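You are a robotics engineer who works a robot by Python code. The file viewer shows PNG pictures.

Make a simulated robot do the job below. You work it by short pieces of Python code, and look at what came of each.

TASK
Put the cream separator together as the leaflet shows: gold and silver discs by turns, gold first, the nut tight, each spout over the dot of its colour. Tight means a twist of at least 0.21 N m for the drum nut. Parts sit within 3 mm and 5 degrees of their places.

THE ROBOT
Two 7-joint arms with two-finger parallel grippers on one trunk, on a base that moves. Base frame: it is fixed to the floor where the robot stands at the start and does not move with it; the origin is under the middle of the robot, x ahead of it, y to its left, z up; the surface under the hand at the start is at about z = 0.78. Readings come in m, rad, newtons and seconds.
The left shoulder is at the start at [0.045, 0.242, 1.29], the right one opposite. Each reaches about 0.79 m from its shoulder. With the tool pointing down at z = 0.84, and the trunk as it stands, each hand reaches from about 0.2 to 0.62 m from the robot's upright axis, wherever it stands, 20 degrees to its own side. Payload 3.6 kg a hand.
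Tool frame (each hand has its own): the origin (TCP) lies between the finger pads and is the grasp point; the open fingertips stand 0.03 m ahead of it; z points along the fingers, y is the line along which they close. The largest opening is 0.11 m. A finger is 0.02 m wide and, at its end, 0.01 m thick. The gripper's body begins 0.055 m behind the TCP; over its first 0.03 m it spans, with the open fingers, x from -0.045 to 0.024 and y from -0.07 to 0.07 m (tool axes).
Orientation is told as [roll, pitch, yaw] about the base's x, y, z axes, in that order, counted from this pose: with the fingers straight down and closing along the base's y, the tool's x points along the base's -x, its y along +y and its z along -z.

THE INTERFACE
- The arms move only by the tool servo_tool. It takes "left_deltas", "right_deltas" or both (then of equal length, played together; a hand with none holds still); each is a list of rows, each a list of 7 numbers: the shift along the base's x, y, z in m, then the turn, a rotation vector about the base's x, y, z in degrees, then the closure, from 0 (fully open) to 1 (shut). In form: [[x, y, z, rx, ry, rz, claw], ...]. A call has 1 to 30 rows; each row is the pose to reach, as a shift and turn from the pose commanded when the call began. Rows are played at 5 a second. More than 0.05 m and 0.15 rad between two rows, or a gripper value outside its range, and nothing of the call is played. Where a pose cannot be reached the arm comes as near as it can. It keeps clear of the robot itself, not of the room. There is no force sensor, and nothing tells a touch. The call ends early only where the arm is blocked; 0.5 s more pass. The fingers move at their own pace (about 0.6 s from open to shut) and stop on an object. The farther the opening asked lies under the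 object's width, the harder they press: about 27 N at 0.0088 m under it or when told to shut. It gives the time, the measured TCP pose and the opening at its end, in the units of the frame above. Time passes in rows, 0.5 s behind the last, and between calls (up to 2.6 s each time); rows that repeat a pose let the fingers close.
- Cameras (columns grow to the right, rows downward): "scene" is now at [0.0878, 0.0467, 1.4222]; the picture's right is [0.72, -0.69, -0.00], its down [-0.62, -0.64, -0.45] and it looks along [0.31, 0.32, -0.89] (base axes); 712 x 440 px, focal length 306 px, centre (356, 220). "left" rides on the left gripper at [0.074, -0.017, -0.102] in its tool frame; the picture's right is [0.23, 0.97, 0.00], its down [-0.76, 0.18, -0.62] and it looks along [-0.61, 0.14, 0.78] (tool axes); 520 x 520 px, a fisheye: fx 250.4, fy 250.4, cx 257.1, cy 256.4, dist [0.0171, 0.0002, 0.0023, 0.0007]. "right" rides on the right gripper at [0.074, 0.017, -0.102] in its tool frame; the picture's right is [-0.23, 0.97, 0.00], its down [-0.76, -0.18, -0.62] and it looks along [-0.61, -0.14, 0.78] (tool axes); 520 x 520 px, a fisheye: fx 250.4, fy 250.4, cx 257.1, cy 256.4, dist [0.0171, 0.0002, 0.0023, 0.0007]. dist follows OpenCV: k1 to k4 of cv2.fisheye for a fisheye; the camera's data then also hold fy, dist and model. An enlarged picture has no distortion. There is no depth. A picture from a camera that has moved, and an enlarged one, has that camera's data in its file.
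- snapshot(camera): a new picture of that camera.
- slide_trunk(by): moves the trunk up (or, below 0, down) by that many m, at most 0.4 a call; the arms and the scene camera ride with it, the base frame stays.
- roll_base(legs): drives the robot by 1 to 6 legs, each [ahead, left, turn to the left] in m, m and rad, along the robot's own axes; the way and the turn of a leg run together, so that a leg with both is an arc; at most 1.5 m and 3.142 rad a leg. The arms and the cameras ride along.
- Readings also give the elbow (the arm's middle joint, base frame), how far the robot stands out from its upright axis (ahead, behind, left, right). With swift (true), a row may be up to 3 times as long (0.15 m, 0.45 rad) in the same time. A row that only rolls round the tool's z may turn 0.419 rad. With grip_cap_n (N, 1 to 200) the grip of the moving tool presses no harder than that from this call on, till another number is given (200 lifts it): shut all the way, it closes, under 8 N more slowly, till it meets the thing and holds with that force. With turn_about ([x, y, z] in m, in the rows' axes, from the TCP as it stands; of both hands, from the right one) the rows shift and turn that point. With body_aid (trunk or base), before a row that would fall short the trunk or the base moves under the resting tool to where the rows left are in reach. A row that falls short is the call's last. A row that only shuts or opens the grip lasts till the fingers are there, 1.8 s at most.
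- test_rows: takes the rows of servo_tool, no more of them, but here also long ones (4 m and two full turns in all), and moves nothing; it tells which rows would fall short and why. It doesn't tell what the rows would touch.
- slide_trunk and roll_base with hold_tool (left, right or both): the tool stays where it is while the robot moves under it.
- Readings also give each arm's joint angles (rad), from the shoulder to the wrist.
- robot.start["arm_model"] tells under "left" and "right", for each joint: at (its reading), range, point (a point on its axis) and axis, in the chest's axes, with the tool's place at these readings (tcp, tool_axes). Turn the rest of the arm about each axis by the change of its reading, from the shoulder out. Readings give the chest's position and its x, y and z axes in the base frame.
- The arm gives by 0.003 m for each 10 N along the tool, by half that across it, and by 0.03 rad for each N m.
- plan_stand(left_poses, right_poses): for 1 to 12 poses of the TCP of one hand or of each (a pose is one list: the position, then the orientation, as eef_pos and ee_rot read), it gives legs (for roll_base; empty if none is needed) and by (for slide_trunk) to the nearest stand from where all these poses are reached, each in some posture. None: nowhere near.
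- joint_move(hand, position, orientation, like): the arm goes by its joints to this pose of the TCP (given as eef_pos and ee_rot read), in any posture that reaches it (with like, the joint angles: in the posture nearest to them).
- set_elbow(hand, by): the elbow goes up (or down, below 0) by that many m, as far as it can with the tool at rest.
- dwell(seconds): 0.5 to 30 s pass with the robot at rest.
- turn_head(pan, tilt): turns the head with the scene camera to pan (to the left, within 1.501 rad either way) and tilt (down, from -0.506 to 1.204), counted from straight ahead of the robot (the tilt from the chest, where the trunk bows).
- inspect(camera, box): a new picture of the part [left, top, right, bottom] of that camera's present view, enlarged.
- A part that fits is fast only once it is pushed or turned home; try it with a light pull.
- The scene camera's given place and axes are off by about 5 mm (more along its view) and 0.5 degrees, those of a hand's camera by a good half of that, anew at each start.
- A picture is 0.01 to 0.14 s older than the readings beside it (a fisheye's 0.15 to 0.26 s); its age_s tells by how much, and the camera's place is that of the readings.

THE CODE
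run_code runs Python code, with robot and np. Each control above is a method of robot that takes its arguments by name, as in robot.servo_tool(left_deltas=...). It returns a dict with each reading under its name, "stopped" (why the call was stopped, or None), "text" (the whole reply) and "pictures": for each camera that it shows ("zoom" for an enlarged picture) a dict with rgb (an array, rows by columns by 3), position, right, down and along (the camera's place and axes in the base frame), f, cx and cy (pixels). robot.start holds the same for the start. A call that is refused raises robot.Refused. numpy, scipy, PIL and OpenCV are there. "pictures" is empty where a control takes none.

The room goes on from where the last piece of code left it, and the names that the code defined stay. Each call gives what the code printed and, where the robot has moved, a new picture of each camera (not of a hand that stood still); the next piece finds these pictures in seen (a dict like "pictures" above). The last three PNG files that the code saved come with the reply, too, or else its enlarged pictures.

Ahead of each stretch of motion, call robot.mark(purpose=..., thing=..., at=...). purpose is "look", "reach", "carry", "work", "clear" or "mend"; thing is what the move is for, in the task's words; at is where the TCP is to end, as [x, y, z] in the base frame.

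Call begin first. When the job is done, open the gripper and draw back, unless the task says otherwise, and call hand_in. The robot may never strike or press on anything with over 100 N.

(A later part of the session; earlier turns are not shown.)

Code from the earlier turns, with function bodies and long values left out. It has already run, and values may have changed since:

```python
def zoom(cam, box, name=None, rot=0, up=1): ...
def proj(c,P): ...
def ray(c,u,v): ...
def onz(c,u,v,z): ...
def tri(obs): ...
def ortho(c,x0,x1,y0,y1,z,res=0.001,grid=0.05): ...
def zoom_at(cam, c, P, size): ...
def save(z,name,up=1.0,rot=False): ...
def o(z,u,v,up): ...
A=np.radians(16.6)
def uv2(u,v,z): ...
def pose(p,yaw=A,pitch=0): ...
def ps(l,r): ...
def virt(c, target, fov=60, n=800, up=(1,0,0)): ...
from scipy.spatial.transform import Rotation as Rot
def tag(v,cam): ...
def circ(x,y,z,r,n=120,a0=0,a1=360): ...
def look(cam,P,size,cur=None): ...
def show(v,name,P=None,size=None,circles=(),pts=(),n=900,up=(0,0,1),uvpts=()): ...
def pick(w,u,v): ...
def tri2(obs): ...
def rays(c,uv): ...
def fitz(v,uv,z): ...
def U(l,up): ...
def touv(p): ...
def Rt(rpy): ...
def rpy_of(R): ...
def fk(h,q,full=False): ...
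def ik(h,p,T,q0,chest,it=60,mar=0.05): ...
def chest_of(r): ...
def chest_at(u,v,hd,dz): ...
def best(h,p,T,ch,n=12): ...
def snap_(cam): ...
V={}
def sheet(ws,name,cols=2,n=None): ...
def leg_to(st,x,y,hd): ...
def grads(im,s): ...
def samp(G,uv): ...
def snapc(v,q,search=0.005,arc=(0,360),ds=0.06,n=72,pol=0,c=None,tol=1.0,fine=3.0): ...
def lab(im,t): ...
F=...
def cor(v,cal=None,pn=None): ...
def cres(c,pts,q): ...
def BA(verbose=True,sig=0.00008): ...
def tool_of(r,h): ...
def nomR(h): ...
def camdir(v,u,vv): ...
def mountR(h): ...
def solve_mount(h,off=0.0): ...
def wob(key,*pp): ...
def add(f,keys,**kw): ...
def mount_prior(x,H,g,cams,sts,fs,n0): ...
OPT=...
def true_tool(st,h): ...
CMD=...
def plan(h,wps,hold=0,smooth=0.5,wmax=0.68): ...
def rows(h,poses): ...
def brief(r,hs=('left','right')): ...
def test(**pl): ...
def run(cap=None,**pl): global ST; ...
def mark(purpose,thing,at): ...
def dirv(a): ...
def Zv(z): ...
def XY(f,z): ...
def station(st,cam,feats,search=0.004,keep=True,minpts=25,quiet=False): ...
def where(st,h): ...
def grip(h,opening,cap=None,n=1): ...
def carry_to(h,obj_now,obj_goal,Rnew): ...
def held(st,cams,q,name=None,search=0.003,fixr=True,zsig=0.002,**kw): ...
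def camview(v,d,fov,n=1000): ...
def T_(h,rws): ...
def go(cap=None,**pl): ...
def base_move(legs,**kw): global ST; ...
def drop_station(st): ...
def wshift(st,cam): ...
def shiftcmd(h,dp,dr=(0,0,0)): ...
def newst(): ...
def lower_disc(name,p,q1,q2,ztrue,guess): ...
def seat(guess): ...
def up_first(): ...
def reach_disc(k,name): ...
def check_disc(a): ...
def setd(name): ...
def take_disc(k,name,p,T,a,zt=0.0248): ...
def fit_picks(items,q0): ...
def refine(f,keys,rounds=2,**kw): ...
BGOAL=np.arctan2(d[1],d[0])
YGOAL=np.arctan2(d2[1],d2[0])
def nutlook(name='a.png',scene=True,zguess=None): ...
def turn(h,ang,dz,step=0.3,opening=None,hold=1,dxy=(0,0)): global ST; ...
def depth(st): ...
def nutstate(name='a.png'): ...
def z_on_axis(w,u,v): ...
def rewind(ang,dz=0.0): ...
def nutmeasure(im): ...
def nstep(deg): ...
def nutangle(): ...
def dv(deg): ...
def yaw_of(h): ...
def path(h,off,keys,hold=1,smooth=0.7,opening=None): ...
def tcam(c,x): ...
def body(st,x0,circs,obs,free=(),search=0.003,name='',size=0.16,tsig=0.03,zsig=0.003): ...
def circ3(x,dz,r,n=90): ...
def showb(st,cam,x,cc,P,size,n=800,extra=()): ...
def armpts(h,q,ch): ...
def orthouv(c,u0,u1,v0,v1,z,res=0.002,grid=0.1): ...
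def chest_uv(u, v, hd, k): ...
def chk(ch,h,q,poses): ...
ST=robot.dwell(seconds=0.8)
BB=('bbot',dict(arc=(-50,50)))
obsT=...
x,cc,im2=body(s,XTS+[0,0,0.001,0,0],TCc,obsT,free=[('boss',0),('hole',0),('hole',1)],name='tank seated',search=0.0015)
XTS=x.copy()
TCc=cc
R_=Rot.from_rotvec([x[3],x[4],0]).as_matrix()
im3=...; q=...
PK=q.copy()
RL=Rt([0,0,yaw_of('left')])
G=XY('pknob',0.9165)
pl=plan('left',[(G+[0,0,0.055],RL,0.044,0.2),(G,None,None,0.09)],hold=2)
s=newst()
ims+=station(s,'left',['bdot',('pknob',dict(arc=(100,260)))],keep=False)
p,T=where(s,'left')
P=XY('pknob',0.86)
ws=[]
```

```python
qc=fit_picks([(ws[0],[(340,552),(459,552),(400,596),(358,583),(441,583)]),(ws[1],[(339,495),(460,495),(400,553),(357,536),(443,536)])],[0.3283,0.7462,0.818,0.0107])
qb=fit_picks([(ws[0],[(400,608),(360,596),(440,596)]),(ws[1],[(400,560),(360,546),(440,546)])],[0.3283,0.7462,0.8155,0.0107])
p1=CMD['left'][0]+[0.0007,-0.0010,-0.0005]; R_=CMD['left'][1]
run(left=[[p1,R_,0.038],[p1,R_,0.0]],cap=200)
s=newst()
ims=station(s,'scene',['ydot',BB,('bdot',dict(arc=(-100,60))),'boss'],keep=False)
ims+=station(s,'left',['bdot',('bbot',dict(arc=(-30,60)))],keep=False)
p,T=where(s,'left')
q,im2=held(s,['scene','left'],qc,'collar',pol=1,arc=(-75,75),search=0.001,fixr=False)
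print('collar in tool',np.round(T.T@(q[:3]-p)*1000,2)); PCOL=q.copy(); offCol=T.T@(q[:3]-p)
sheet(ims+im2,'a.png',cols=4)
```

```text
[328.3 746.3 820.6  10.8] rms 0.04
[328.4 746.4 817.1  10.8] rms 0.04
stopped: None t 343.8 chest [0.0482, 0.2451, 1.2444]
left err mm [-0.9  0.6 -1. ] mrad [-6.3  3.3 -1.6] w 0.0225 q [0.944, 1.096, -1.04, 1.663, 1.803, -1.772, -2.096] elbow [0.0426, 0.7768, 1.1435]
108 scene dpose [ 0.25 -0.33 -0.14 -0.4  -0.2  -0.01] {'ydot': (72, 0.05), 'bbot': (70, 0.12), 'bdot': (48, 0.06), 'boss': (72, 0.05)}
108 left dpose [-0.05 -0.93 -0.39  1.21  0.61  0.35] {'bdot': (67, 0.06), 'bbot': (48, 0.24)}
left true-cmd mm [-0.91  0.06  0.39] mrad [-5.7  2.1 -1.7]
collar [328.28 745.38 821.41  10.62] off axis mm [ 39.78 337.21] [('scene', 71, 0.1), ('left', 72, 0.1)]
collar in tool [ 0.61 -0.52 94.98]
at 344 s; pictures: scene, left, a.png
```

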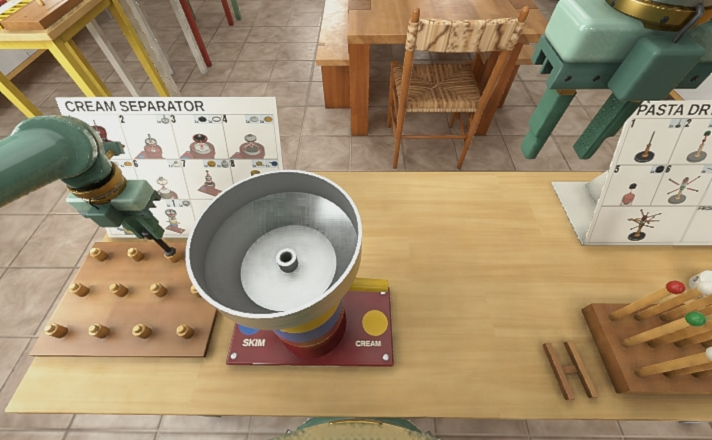

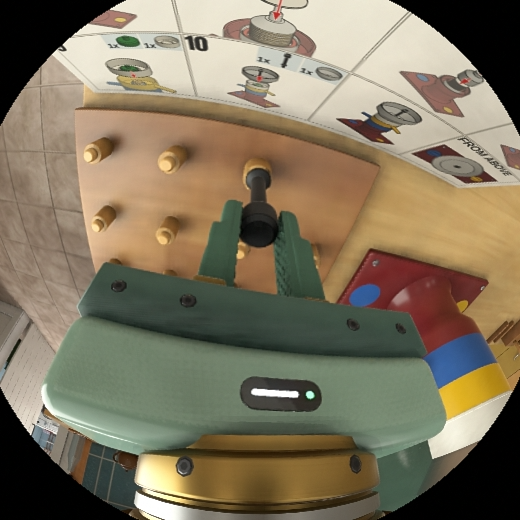

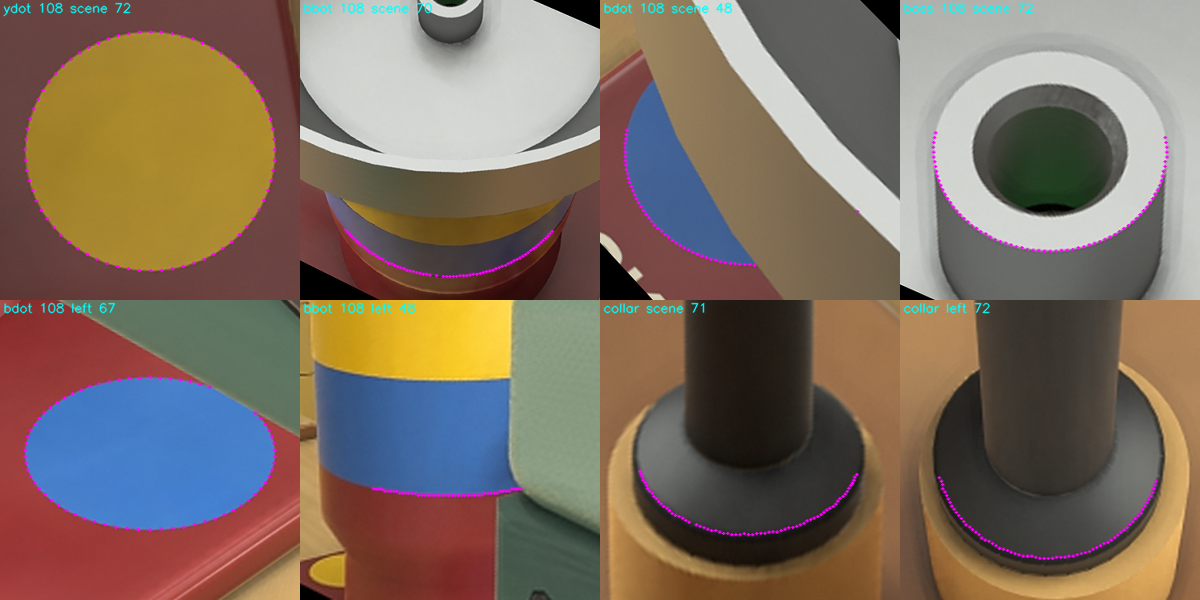

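```python
offP=np.array([0.0005,-0.0003,0.0988])  # underside of the collar
c0=CMD['left'][0]+CMD['left'][1]@offP; S=XY('boss',0)
dd=S-c0; dd[2]=0; dd/=np.linalg.norm(dd)
pl=path('left',offP,[(0.9,c0+[0,0,0.06],0.0),(2.6,S-0.15*dd+[0,0,1.149],0.0),(3.5,S+[0,0,1.149],0.0),(4.3,S+[0,0,1.084],0.0)],smooth=0.6,hold=2)
for x_ in pl:
    c=x_[0]+x_[1]@offP; print(np.round([np.hypot(*(c-S)[:2]),c[2]-0.025],3),end=' ')
r=test(left=pl)
ch=(np.array(ST['chest position']),np.array(ST['chest axes']).T); q_=np.array(ST['left_joint angles'])
for x_ in pl[::3]:
    q_,e=ik('left',x_[0],x_[1],q_,ch,it=200); P=armpts('left',q_,ch)
    print(np.round(touv(x_[0]),3),'elbow',np.round(touv(P[3]),3),np.round(q_,2),round(e,4))
```

```text
rows 25 max step 0.0381 max turn 0.0
[0.339 0.794] [0.339 0.801] [0.339 0.812] [0.339 0.825] [0.339 0.838] [0.332 0.857] [0.319 0.881] [0.298 0.911] [0.276 0.943] [0.255 0.974] [0.233 1.005] [0.211 1.036] [0.189 1.068] [0.167 1.096] [0.14  1.115] [0.111 1.123] [0.078 1.124] [0.046 1.124] [0.02  1.121] [0.005 1.112] [0.    1.099] [0.    1.083] [0.   1.07] [0.    1.062] [0.    1.059] [0.    1.059] [0.    1.059] 27 rows: every row is in reach
[0.528 0.62  0.918] elbow [0.263 0.73  1.145] [ 0.95  1.1  -1.04  1.67  1.8  -1.78 -2.09] 0.0
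[0.528 0.62  0.949] elbow [0.263 0.735 1.157] [ 1.01  1.12 -1.03  1.71  1.88 -1.86 -2.04] 0.0
[0.52  0.601 1.005] elbow [0.266 0.739 1.178] [ 1.13  1.15 -1.04  1.82  2.05 -2.02 -1.86] 0.0001
[0.494 0.542 1.098] elbow [0.289 0.733 1.216] [ 1.43  1.11 -1.12  2.    2.41 -2.3  -1.44] 0.0
[0.468 0.482 1.191] elbow [0.322 0.71  1.278] [ 1.81  0.99 -1.26  2.04  2.8  -2.46 -1.07] 0.0
[0.437 0.41  1.247] elbow [0.289 0.661 1.428] [ 2.58  0.76 -1.99  2.05  2.81 -1.84 -1.43] 0.0055
[0.401 0.327 1.245] elbow [0.349 0.613 1.412] [ 2.34  0.58 -1.62  2.08  2.81 -1.91 -1.04] 0.0057
[0.393 0.309 1.207] elbow [0.367 0.597 1.401] [ 2.27  0.53 -1.63  2.14  2.7  -1.81 -0.99] 0.0
[0.393 0.309 1.183] elbow [0.376 0.597 1.388] [ 2.21  0.53 -1.65  2.18  2.62 -1.77 -0.98] 0.0
at 344 s; pictures: scene
```

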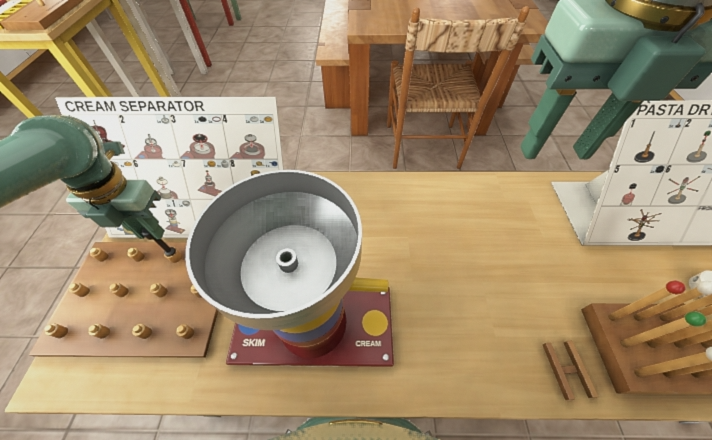

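```python
sh=armpts('left',np.array(ST['left_joint angles']),ch)[1]; print(touv(sh))
def leaned(pl,amt,dirn):
    out=[]
    cs=np.array([x_[0]+x_[1]@offP for x_ in pl]); top=np.argmax(cs[:,2])
    for i,(x_,c) in enumerate(zip(pl,cs)):
        k=np.clip((c[2]-0.95)/0.17,0,1) if i<=top else np.clip((c[2]-1.086)/0.06,0,1)
        k=k*k*(3-2*k) if i<=top else k
        ax=np.cross(dirv(dirn),[0,0,1.]); R=Rot.from_rotvec(ax*amt*k).as_matrix()@x_[1]
        out.append([c-R@offP,R,x_[2]])
    return out
for amt,dirn in((0.2,A-0.4),(0.2,A+0.4),(0.2,A-1.2),(0.3,A-0.4)):
    p2=leaned(pl,amt,dirn); q_=np.array(ST['left_joint angles']); Q=[];E=[];EL=[]
    for x_ in p2:
        q_,e=ik('left',x_[0],x_[1],q_,ch,it=200); Q.append(q_);E.append(e); EL.append(armpts('left',q_,ch)[3])
    Q=np.array(Q); print(amt,round(dirn-A,2),'finger dir',np.round(touv(p2[16][1][:,2]),2),'max err',round(max(E),4),'q5 max',Q[:,4].max().round(2),'q6 min',Q[:,5].min().round(2),'q4 max',Q[:,3].max().round(2),'max dq',np.abs(np.diff(Q,axis=0)).max().round(2),'elbow z max',np.array(EL)[:,2].max().round(2))
```

```text
[0.1326 0.4627 1.2427]
0.2 -0.4 finger dir [ 0.18 -0.08 -0.98] max err 0.0002 q5 max 2.8 q6 min -2.32 q4 max 2.27 max dq 0.14 elbow z max 1.35
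0.2 0.4 finger dir [ 0.18  0.08 -0.98] max err 0.0002 q5 max 2.81 q6 min -2.43 q4 max 2.23 max dq 0.16 elbow z max 1.4
0.2 -1.2 finger dir [ 0.07 -0.19 -0.98] max err 0.0002 q5 max 2.81 q6 min -2.29 q4 max 2.22 max dq 0.13 elbow z max 1.34
0.3 -0.4 finger dir [ 0.27 -0.12 -0.96] max err 0.0002 q5 max 2.71 q6 min -2.26 q4 max 2.37 max dq 0.13 elbow z max 1.35
at 344 s; pictures: none, as the robot has not moved
```

```python
p2=leaned(pl,0.2,A-0.7)
mark('carry','plug',pl[-1][0]-[0,0,0.034])
go(left=p2)
s=newst()
ims=station(s,'scene',['ydot',BB,('bdot',dict(arc=(-100,60))),'boss'],keep=False)
ims+=station(s,'right',['ydot',('bbot',dict(arc=(-25,60))),('boss',dict(arc=(-110,110)))],keep=False)
ims+=station(s,'left',['boss',('tseat',dict(arc=(-120,120)))],keep=False)
p,T=where(s,'left')
sheet(ims,'a.png',cols=5)
P=XY('boss',1.07); ws=[]
for cam in('scene','right','left'):
    v=look(cam,P,0.07,V[s,cam,'all']); v['st']=(s,cam); ws.append(show(v,None,P,0.07,n=640,pts=[XY('boss',z) for z in(1.0505,1.06,1.07,1.084)]))
sheet(ws,'b.png',cols=3)
```

```text
27 rows: every row is in reach
stopped: None t 349.3 chest [0.0484, 0.245, 1.2444]
left err mm [-1.4  1.  -0.5] mrad [ 0.6 -1.9 -3.6] w 0.0225 q [1.934, 0.517, -1.363, 2.19, 2.677, -2.107, -0.702] elbow [0.2192, 0.6826, 1.3224]
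109 scene dpose [ 0.02 -0.14 -0.26 -0.    0.22  0.56] {'ydot': (72, 0.06), 'bbot': (69, 0.13), 'bdot': (48, 0.04), 'boss': (68, 0.05)}
109 right dpose [ 0.25  0.21  1.68  0.54  1.03 -1.66] {'ydot': (72, 0.06), 'bbot': (72, 0.1), 'boss': (65, 0.06)}
109 left dpose [-1.21 -1.48 -0.47  0.6  -0.44 -0.04] {'boss': (63, 0.05), 'tseat': (72, 0.11)}
left true-cmd mm [-1.36  1.21  0.32] mrad [-0.1 -0.6 -2.2]
at 349 s; pictures: scene, left, a.png, b.png
```

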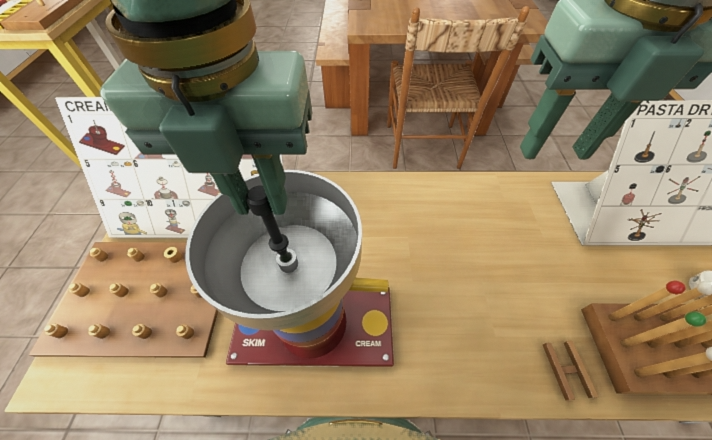

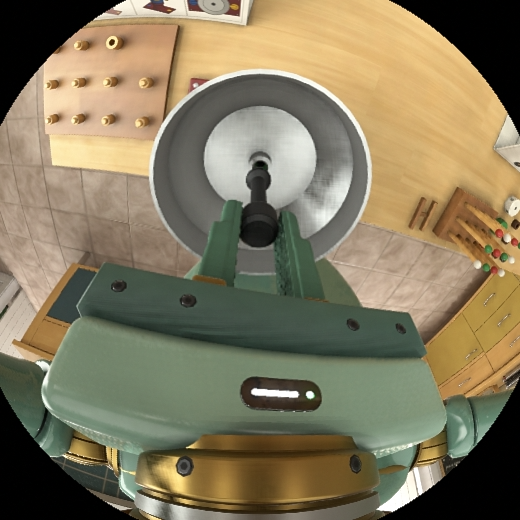

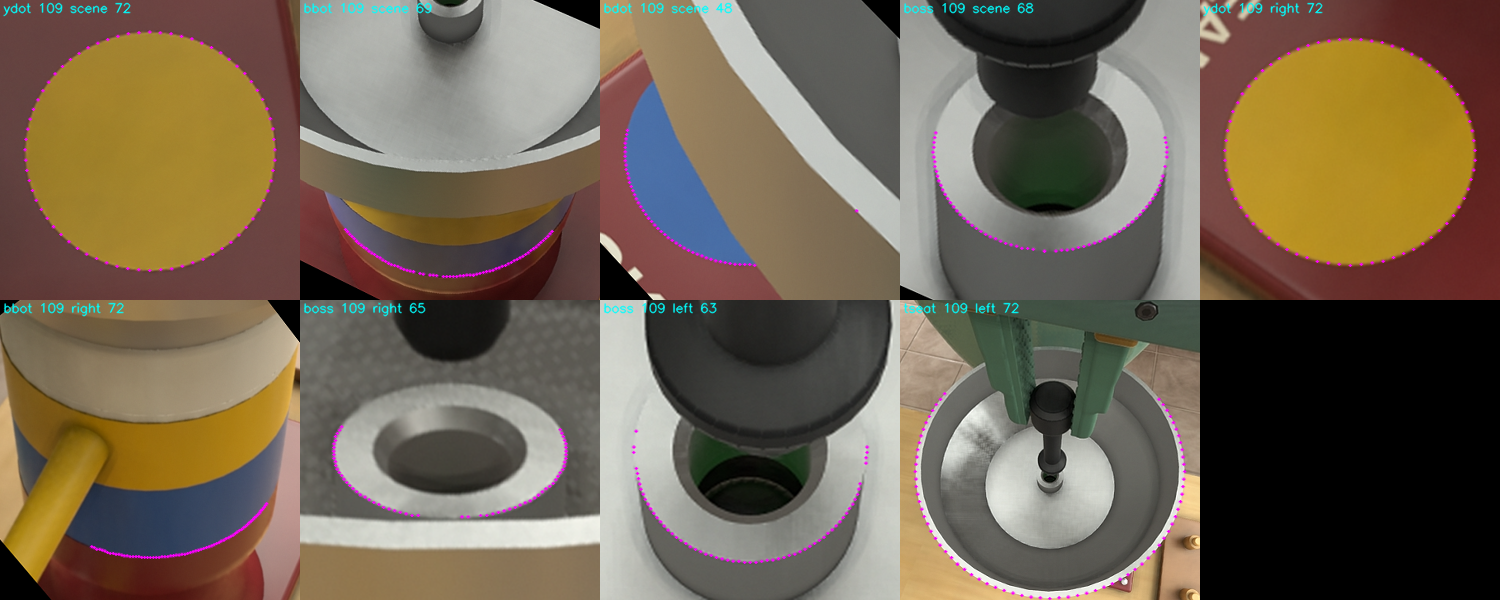

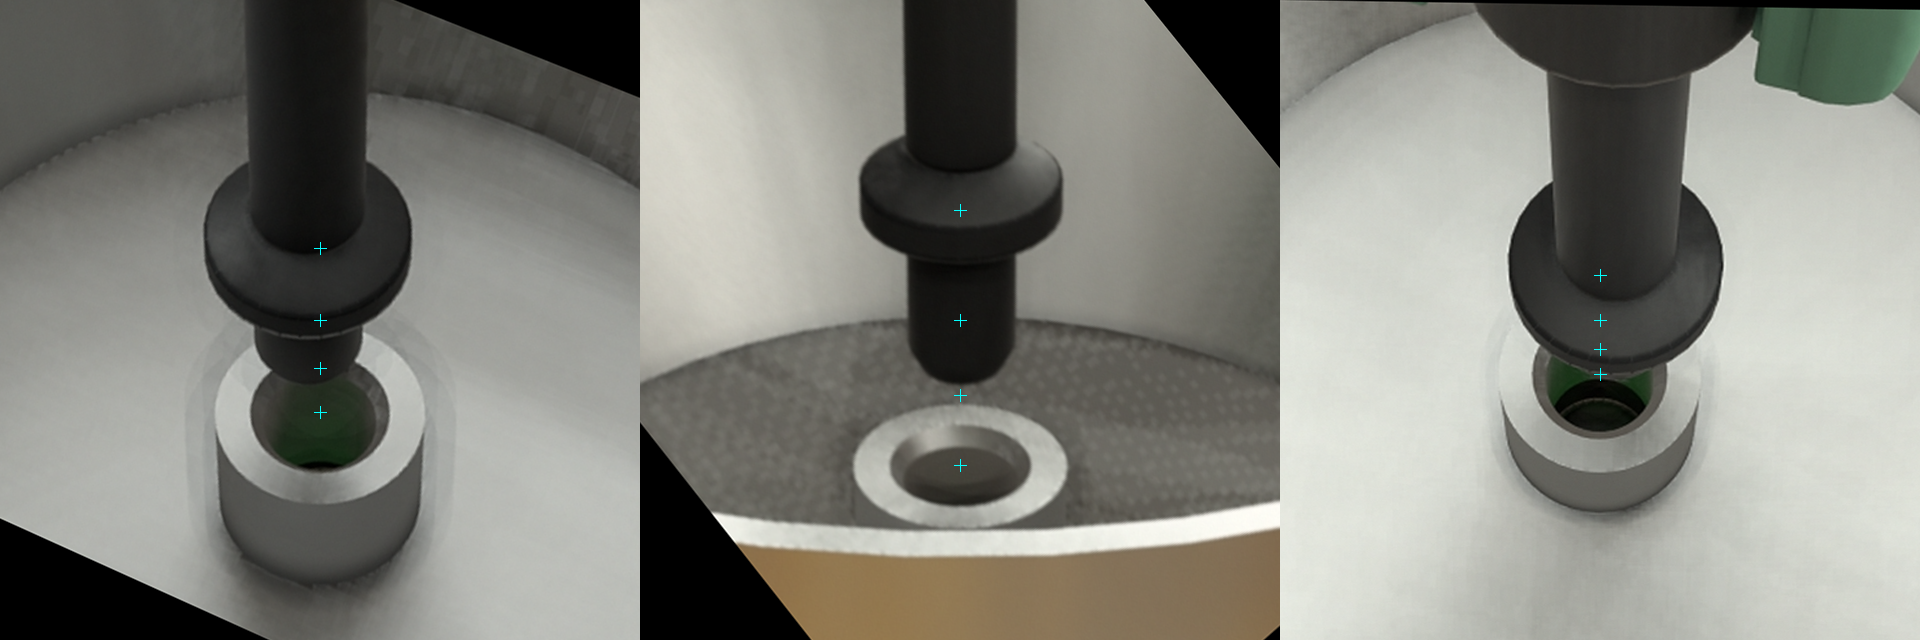

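```python
qc=fit_picks([(ws[0],[(204,236),(411,236),(240,172),(378,168)]),(ws[1],[(220,181),(423,181),(321,226),(260,143),(385,143)]),(ws[2],[(228,265),(443,265),(335,360),(262,192),(410,190)])],[*F['boss'][:2],1.087,0.0107])
qb=fit_picks([(ws[0],[(308,338),(245,318),(372,318)]),(ws[1],[(321,260),(250,246),(392,246)]),(ws[2],[(335,374),(270,351),(400,351)])],[*F['boss'][:2],1.084,0.0107])
qt=fit_picks([(ws[0],[(254,335),(363,335)]),(ws[1],[(267,335),(375,335)])],[*F['boss'][:2],1.068,0.006])
print('off hole mm',np.round((qc[:2]-F['boss'][:2])*1000,2),np.round((qb[:2]-F['boss'][:2])*1000,2),np.round((qt[:2]-F['boss'][:2])*1000,2))
q,im2=held(s,[('scene',dict(arc=(80,150))),('scene',dict(arc=(-150,-80))),('left',dict(arc=(80,145))),('left',dict(arc=(-145,-80))),('right',dict(arc=(90,140))),('right',dict(arc=(-140,-90)))],qc,'collar',pol=-1,search=0.0006,fixr=False)
print('off hole mm',np.round((q[:2]-F['boss'][:2])*1000,2))
sheet(im2,'a.png',cols=6)
```

```text
[ 288.   409.7 1087.1   10.8] rms 0.33
[ 287.9  409.6 1083.5   10.8] rms 0.13
[ 288.2  409.7 1066.6    6. ] rms 0.0
off hole mm [-0.91  1.11] [-0.99  1.02] [-0.68  1.03]
collar [ 287.99  409.83 1087.24   10.97] off axis mm [-0.51  1.66] [('scene', 67, 0.11), ('scene', 66, 0.18), ('left', 71, 0.19), ('left', 70, 0.11), ('right', 64, 0.09), ('right', 72, 0.06)]
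off hole mm [-0.89  1.2 ]
at 349 s; pictures: a.png
```

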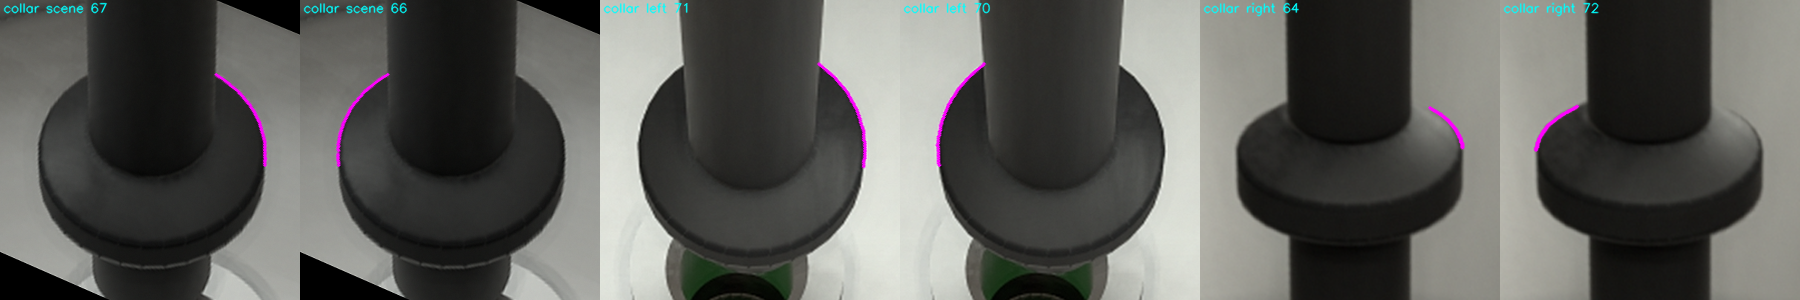

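```python
p0=CMD['left'][0].copy(); dxy=np.array([0.0007,-0.0010,0])
pl=plan('left',[(p0+dxy+[0,0,-0.008],None,None,0.025),(p0+dxy+[0,0,-0.0335],None,None,0.025)],hold=1)
mark('carry','plug',pl[-1][0])
go(left=pl)
s=newst()
ims=station(s,'scene',['ydot',BB,('bdot',dict(arc=(-100,60)))],keep=False)
ims+=station(s,'right',['ydot',('bbot',dict(arc=(-25,60)))],keep=False)
ims+=station(s,'left',[('tseat',dict(arc=(-120,120)))],keep=False)
p,T=where(s,'left')
P=XY('boss',1.055); ws=[]
for cam in('scene','right','left'):
    v=look(cam,P,0.06,V[s,cam,'all']); v['st']=(s,cam); ws.append(show(v,None,P,0.06,n=640))
sheet(ws,'b.png',cols=3)
q,im2=held(s,[('scene',dict(arc=(80,150))),('scene',dict(arc=(-150,-80))),('right',dict(arc=(90,140))),('right',dict(arc=(-140,-90)))],np.r_[XY('boss',1.0543),0.01097],'collar',pol=-1,search=0.001)
print('off hole mm',np.round((q[:2]-F['boss'][:2])*1000,2),'underside',q[2]-0.0038)
sheet(im2,'a.png',cols=4)
```

```text
11 rows: every row is in reach
stopped: None t 351.6 chest [0.048, 0.2449, 1.2445]
left err mm [-1.8  0.7  0.1] mrad [-1.  -0.3 -3.6] w 0.0225 q [1.847, 0.513, -1.388, 2.229, 2.562, -2.079, -0.696] elbow [0.228, 0.6891, 1.2942]
110 scene dpose [ 0.37 -0.23  0.1  -0.44 -0.31  0.33] {'ydot': (72, 0.07), 'bbot': (66, 0.1), 'bdot': (48, 0.04)}
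110 right dpose [ 0.34 -0.05  1.58  0.47  1.04 -1.51] {'ydot': (72, 0.06), 'bbot': (72, 0.09)}
110 left dpose [ 0.3  -0.43 -1.66  0.24  0.19  0.03] {'tseat': (60, 0.12)}
left true-cmd mm [-0.85  0.87  0.92] mrad [-1.3  0.6 -4.1]
collar [ 289.34  407.99 1054.34   10.95] off axis mm [ 0.83 -0.18] [('scene', 67, 0.03), ('scene', 66, 0.03), ('right', 72, 0.05), ('right', 72, 0.04)]
off hole mm [ 0.46 -0.63] underside 1.0505412507608334
at 352 s; pictures: scene, left, b.png, a.png
```

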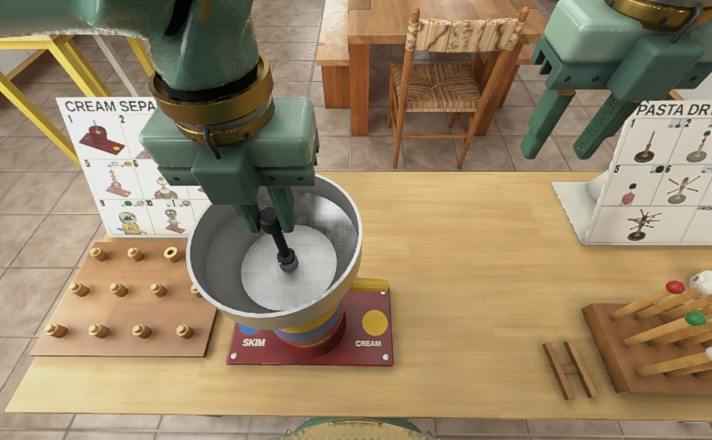

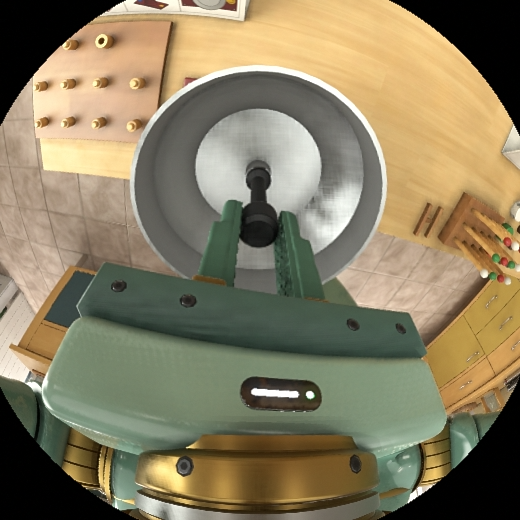

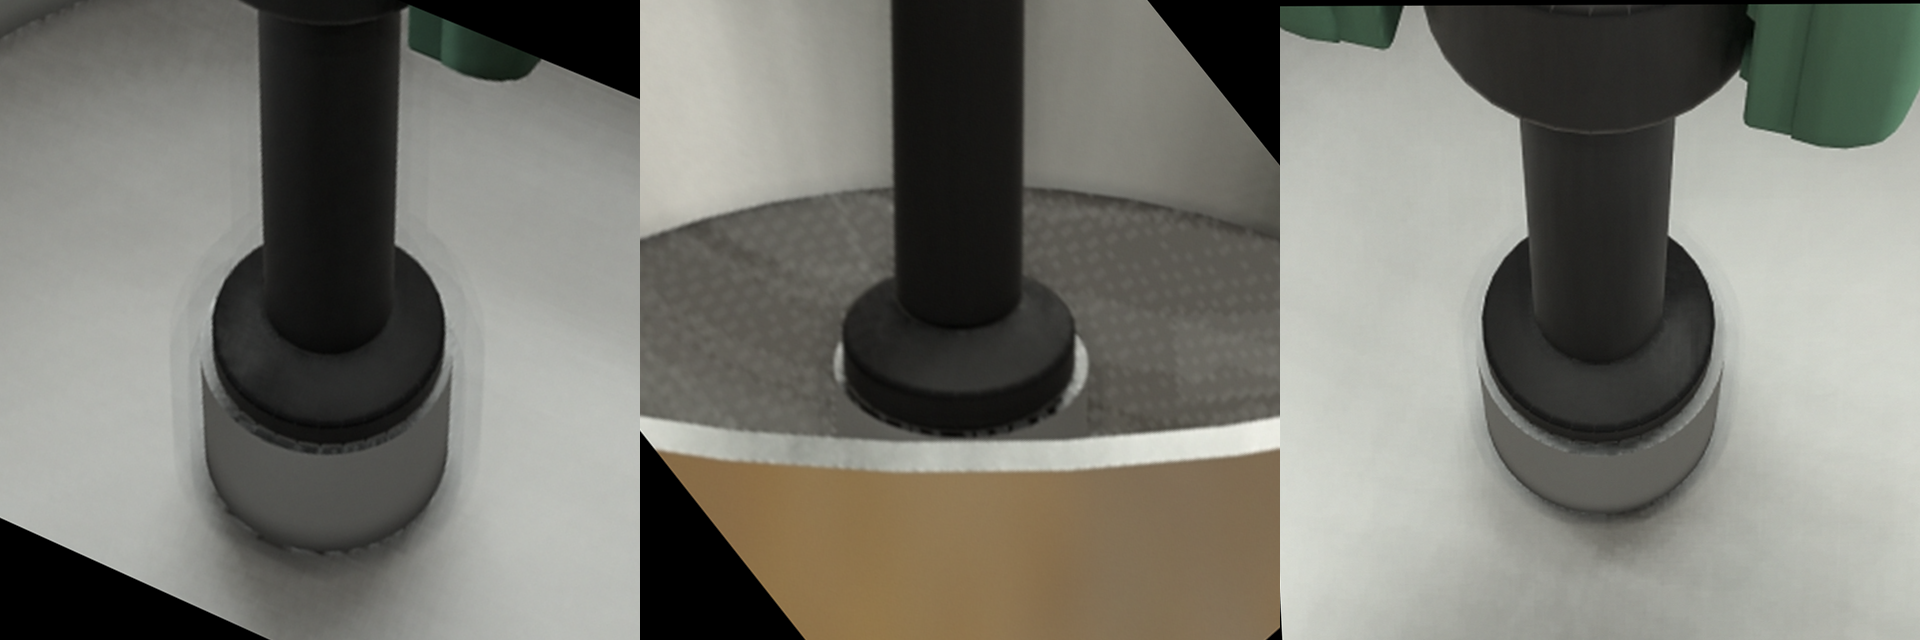

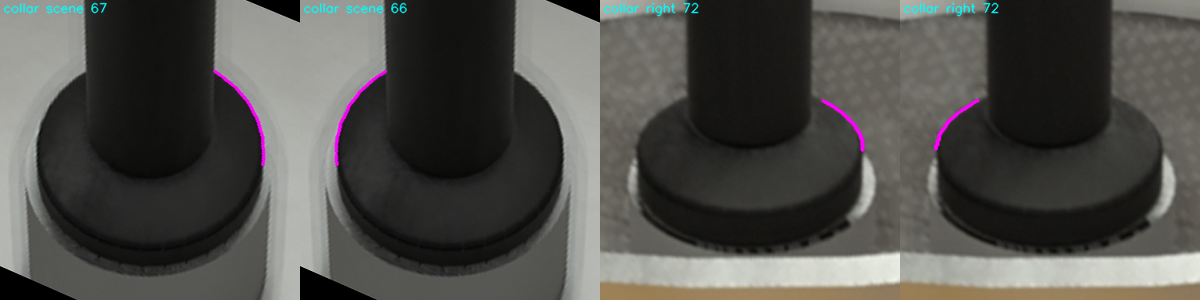

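```python
p0=CMD['left'][0].copy(); R_=CMD['left'][1]
parkL=uv2(0.44,0.60,1.185)
old=CMD['left'][2]; CMD['left'][2]=0.055
pl=[[p0,R_,0.055]]+plan('left',[(p0+[0,0,0.045],None,None,0.08),(parkL,None,None,0.18)],hold=1)
CMD['left'][2]=old
for x_ in pl: print(np.round([np.hypot(*(x_[0]-XY('spin',0))[:2]),x_[0][2]-0.03],3),end=' ')
mark('clear','plug',parkL)
go(left=pl)
s=newst()
ims=station(s,'scene',['ydot',BB,('bdot',dict(arc=(-100,60)))],keep=False)
ims+=station(s,'right',['ydot',('bbot',dict(arc=(-25,60)))],keep=False)
ims+=station(s,'left',['bdot',('bbot',dict(arc=(-60,60)))],keep=False)
P=XY('spin',0.98); ws=[]
for cam in('scene','right','left'):
    v=look(cam,P,0.40,V[s,cam,'all']); v['st']=(s,cam); ws.append(show(v,None,P,0.40,n=640))
sheet(ws,'b.png',cols=3)
```

```text
[0.001 1.119] [0.001 1.122] [0.001 1.132] [0.001 1.146] [0.007 1.158] [0.029 1.163] [0.062 1.162] [0.096 1.161] [0.131 1.16 ] [0.165 1.159] [0.2   1.158] [0.235 1.157] [0.267 1.156] [0.288 1.155] [0.295 1.155] [0.295 1.155] 16 rows: every row is in reach
stopped: None t 355.4 chest [0.0473, 0.2457, 1.2467]
left err mm [-0.4  1.9 -2. ] mrad [-1.  -0.3 -3.6] w 0.0545 q [1.801, 1.342, -1.276, 2.051, 2.791, -2.499, -1.407] elbow [-0.003, 0.7936, 1.2656]
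111 scene dpose [ 0.46 -0.11  0.11 -0.09 -0.79 -0.25] {'ydot': (72, 0.04), 'bbot': (67, 0.1), 'bdot': (48, 0.04)}
111 right dpose [ 0.39 -0.03  1.6   0.3   1.01 -1.27] {'ydot': (72, 0.06), 'bbot': (72, 0.09)}
111 left dpose [ 0.77  0.17 -1.23  1.18  0.99  0.61] {'bdot': (72, 0.06), 'bbot': (60, 0.09)}
at 355 s; pictures: scene, left, b.png
```

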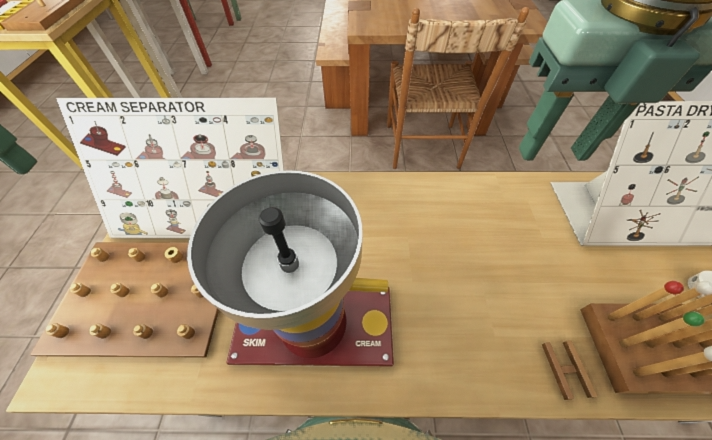

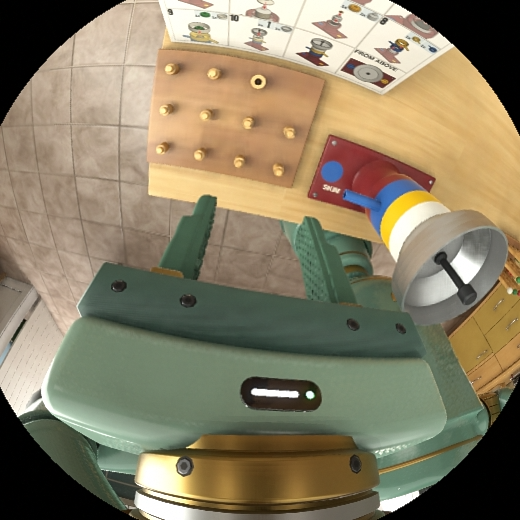

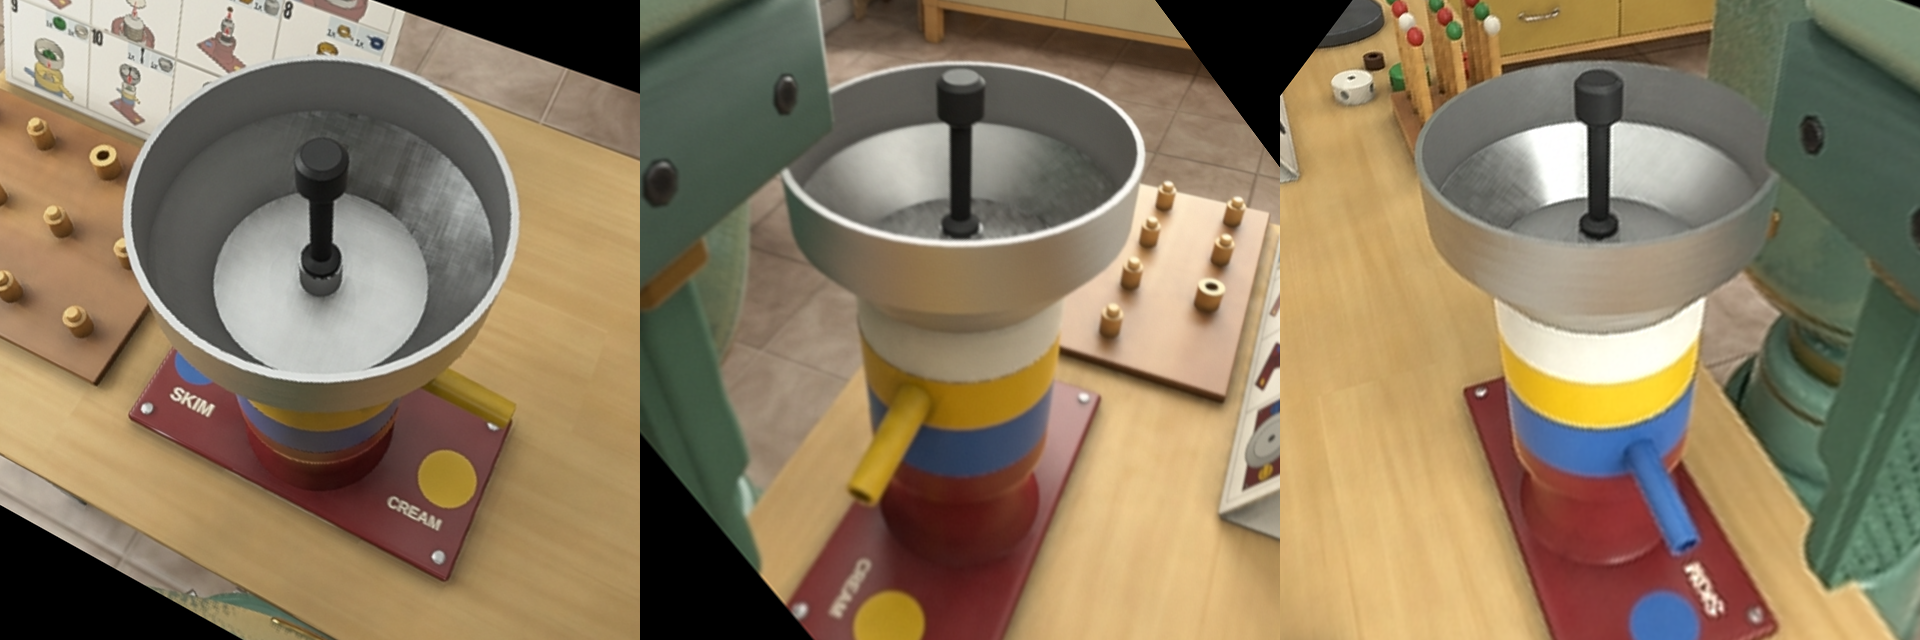

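```python
obsT=[('scene','rim',dict(pol=1)),('scene','floor',dict(pol=1)),('right','rim',dict(arc=(-70,30),pol=1)),('left','knee',dict(arc=(-35,35),pol=1))]
x,_,im1=body(s,XTS,TCc,obsT,name='tank',search=0.0015)
for nm,q0,cams in(('chamber foot',F['cbot'],[('left',dict(arc=(-70,70))),('right',dict(arc=(-60,60)))]),('yellow foot',F['ybot'],[('left',dict(arc=(-70,70))),('right',dict(arc=(-10,65))),('scene',dict(arc=(-50,50)))])):
    q,im=held(s,cams,q0,nm,pol=1,search=0.0015); im1+=im
q,im=held(s,[('scene',dict(arc=(90,270))),('left',dict(arc=(90,140))),('left',dict(arc=(-140,-90))),('right',dict(arc=(90,140))),('right',dict(arc=(-140,-90)))],np.r_[XY('boss',1.1345),0.012],'plug knob',pol=-1,search=0.003); im1+=im
sheet(im1,'a.png',cols=7)
ws=[]
for ang,z_,cam in((BGOAL,0.9153,'left'),(YGOAL,0.9636,'right'),(YGOAL,0.9636,'scene')):
    P=XY('spin',z_)+0.1285*dirv(ang); v=look(cam,P,0.05,V[s,cam,'all']); v['st']=(s,cam); ws.append(show(v,None,P,0.05,n=400,pts=[P]))
sheet(ws,'b.png',cols=3)
```

```text
tank xyz [ 289.27  407.36 1107.69] off axis [ 0.76 -0.81] tilt mrad [4.7 8.7] sd [0.08 0.07 0.1  0.85 1.24]
   {'rim': [0.0, 91.75], 'rimin': [0.0, 88.2], 'floor': [-74.92, 59.87], 'sh': [-78.67, 62.8], 'knee': [-37.9, 91.75], 'boss': [-56.04, 11.93], 'hole': [-55.96, 7.94]} [('scene', 'rim', 61, 0.42), ('scene', 'floor', 58, 0.24), ('right', 'rim', 71, 0.25), ('left', 'knee', 38, 0.72)]
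chamber foot [288.89 408.72 990.81  62.79] off axis mm [0.38 0.54] [('left', 72, 0.1), ('right', 72, 0.11)]
yellow foot [289.02 407.76 950.57  62.82] off axis mm [ 0.51 -0.41] [('left', 70, 0.09), ('right', 72, 0.08), ('scene', 72, 0.09)]
plug knob [ 289.14  407.16 1134.92   11.89] off axis mm [ 0.63 -1.01] [('scene', 56, 0.51), ('left', 61, 0.24), ('left', 61, 0.16), ('right', 40, 0.38), ('right', 58, 0.43)]
at 355 s; pictures: b.png
```

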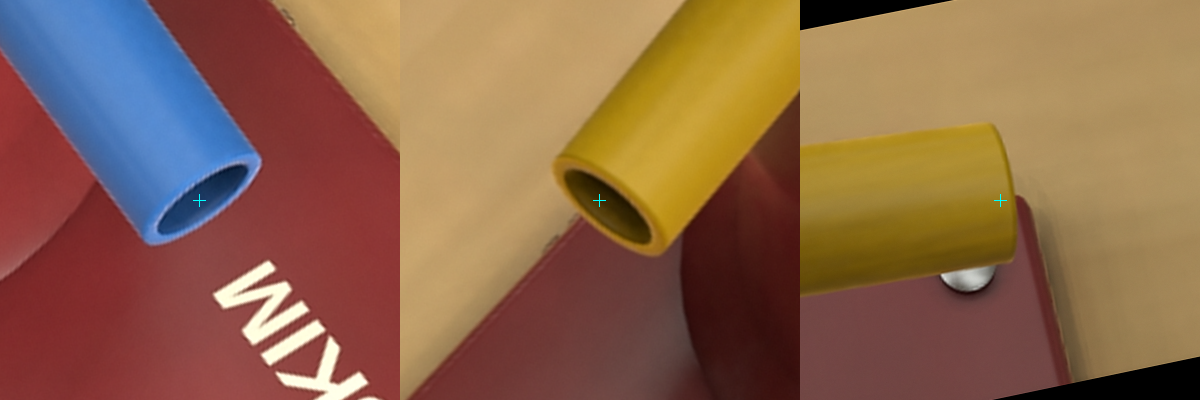

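Request:
hand_in()

```text
Handed in.
```

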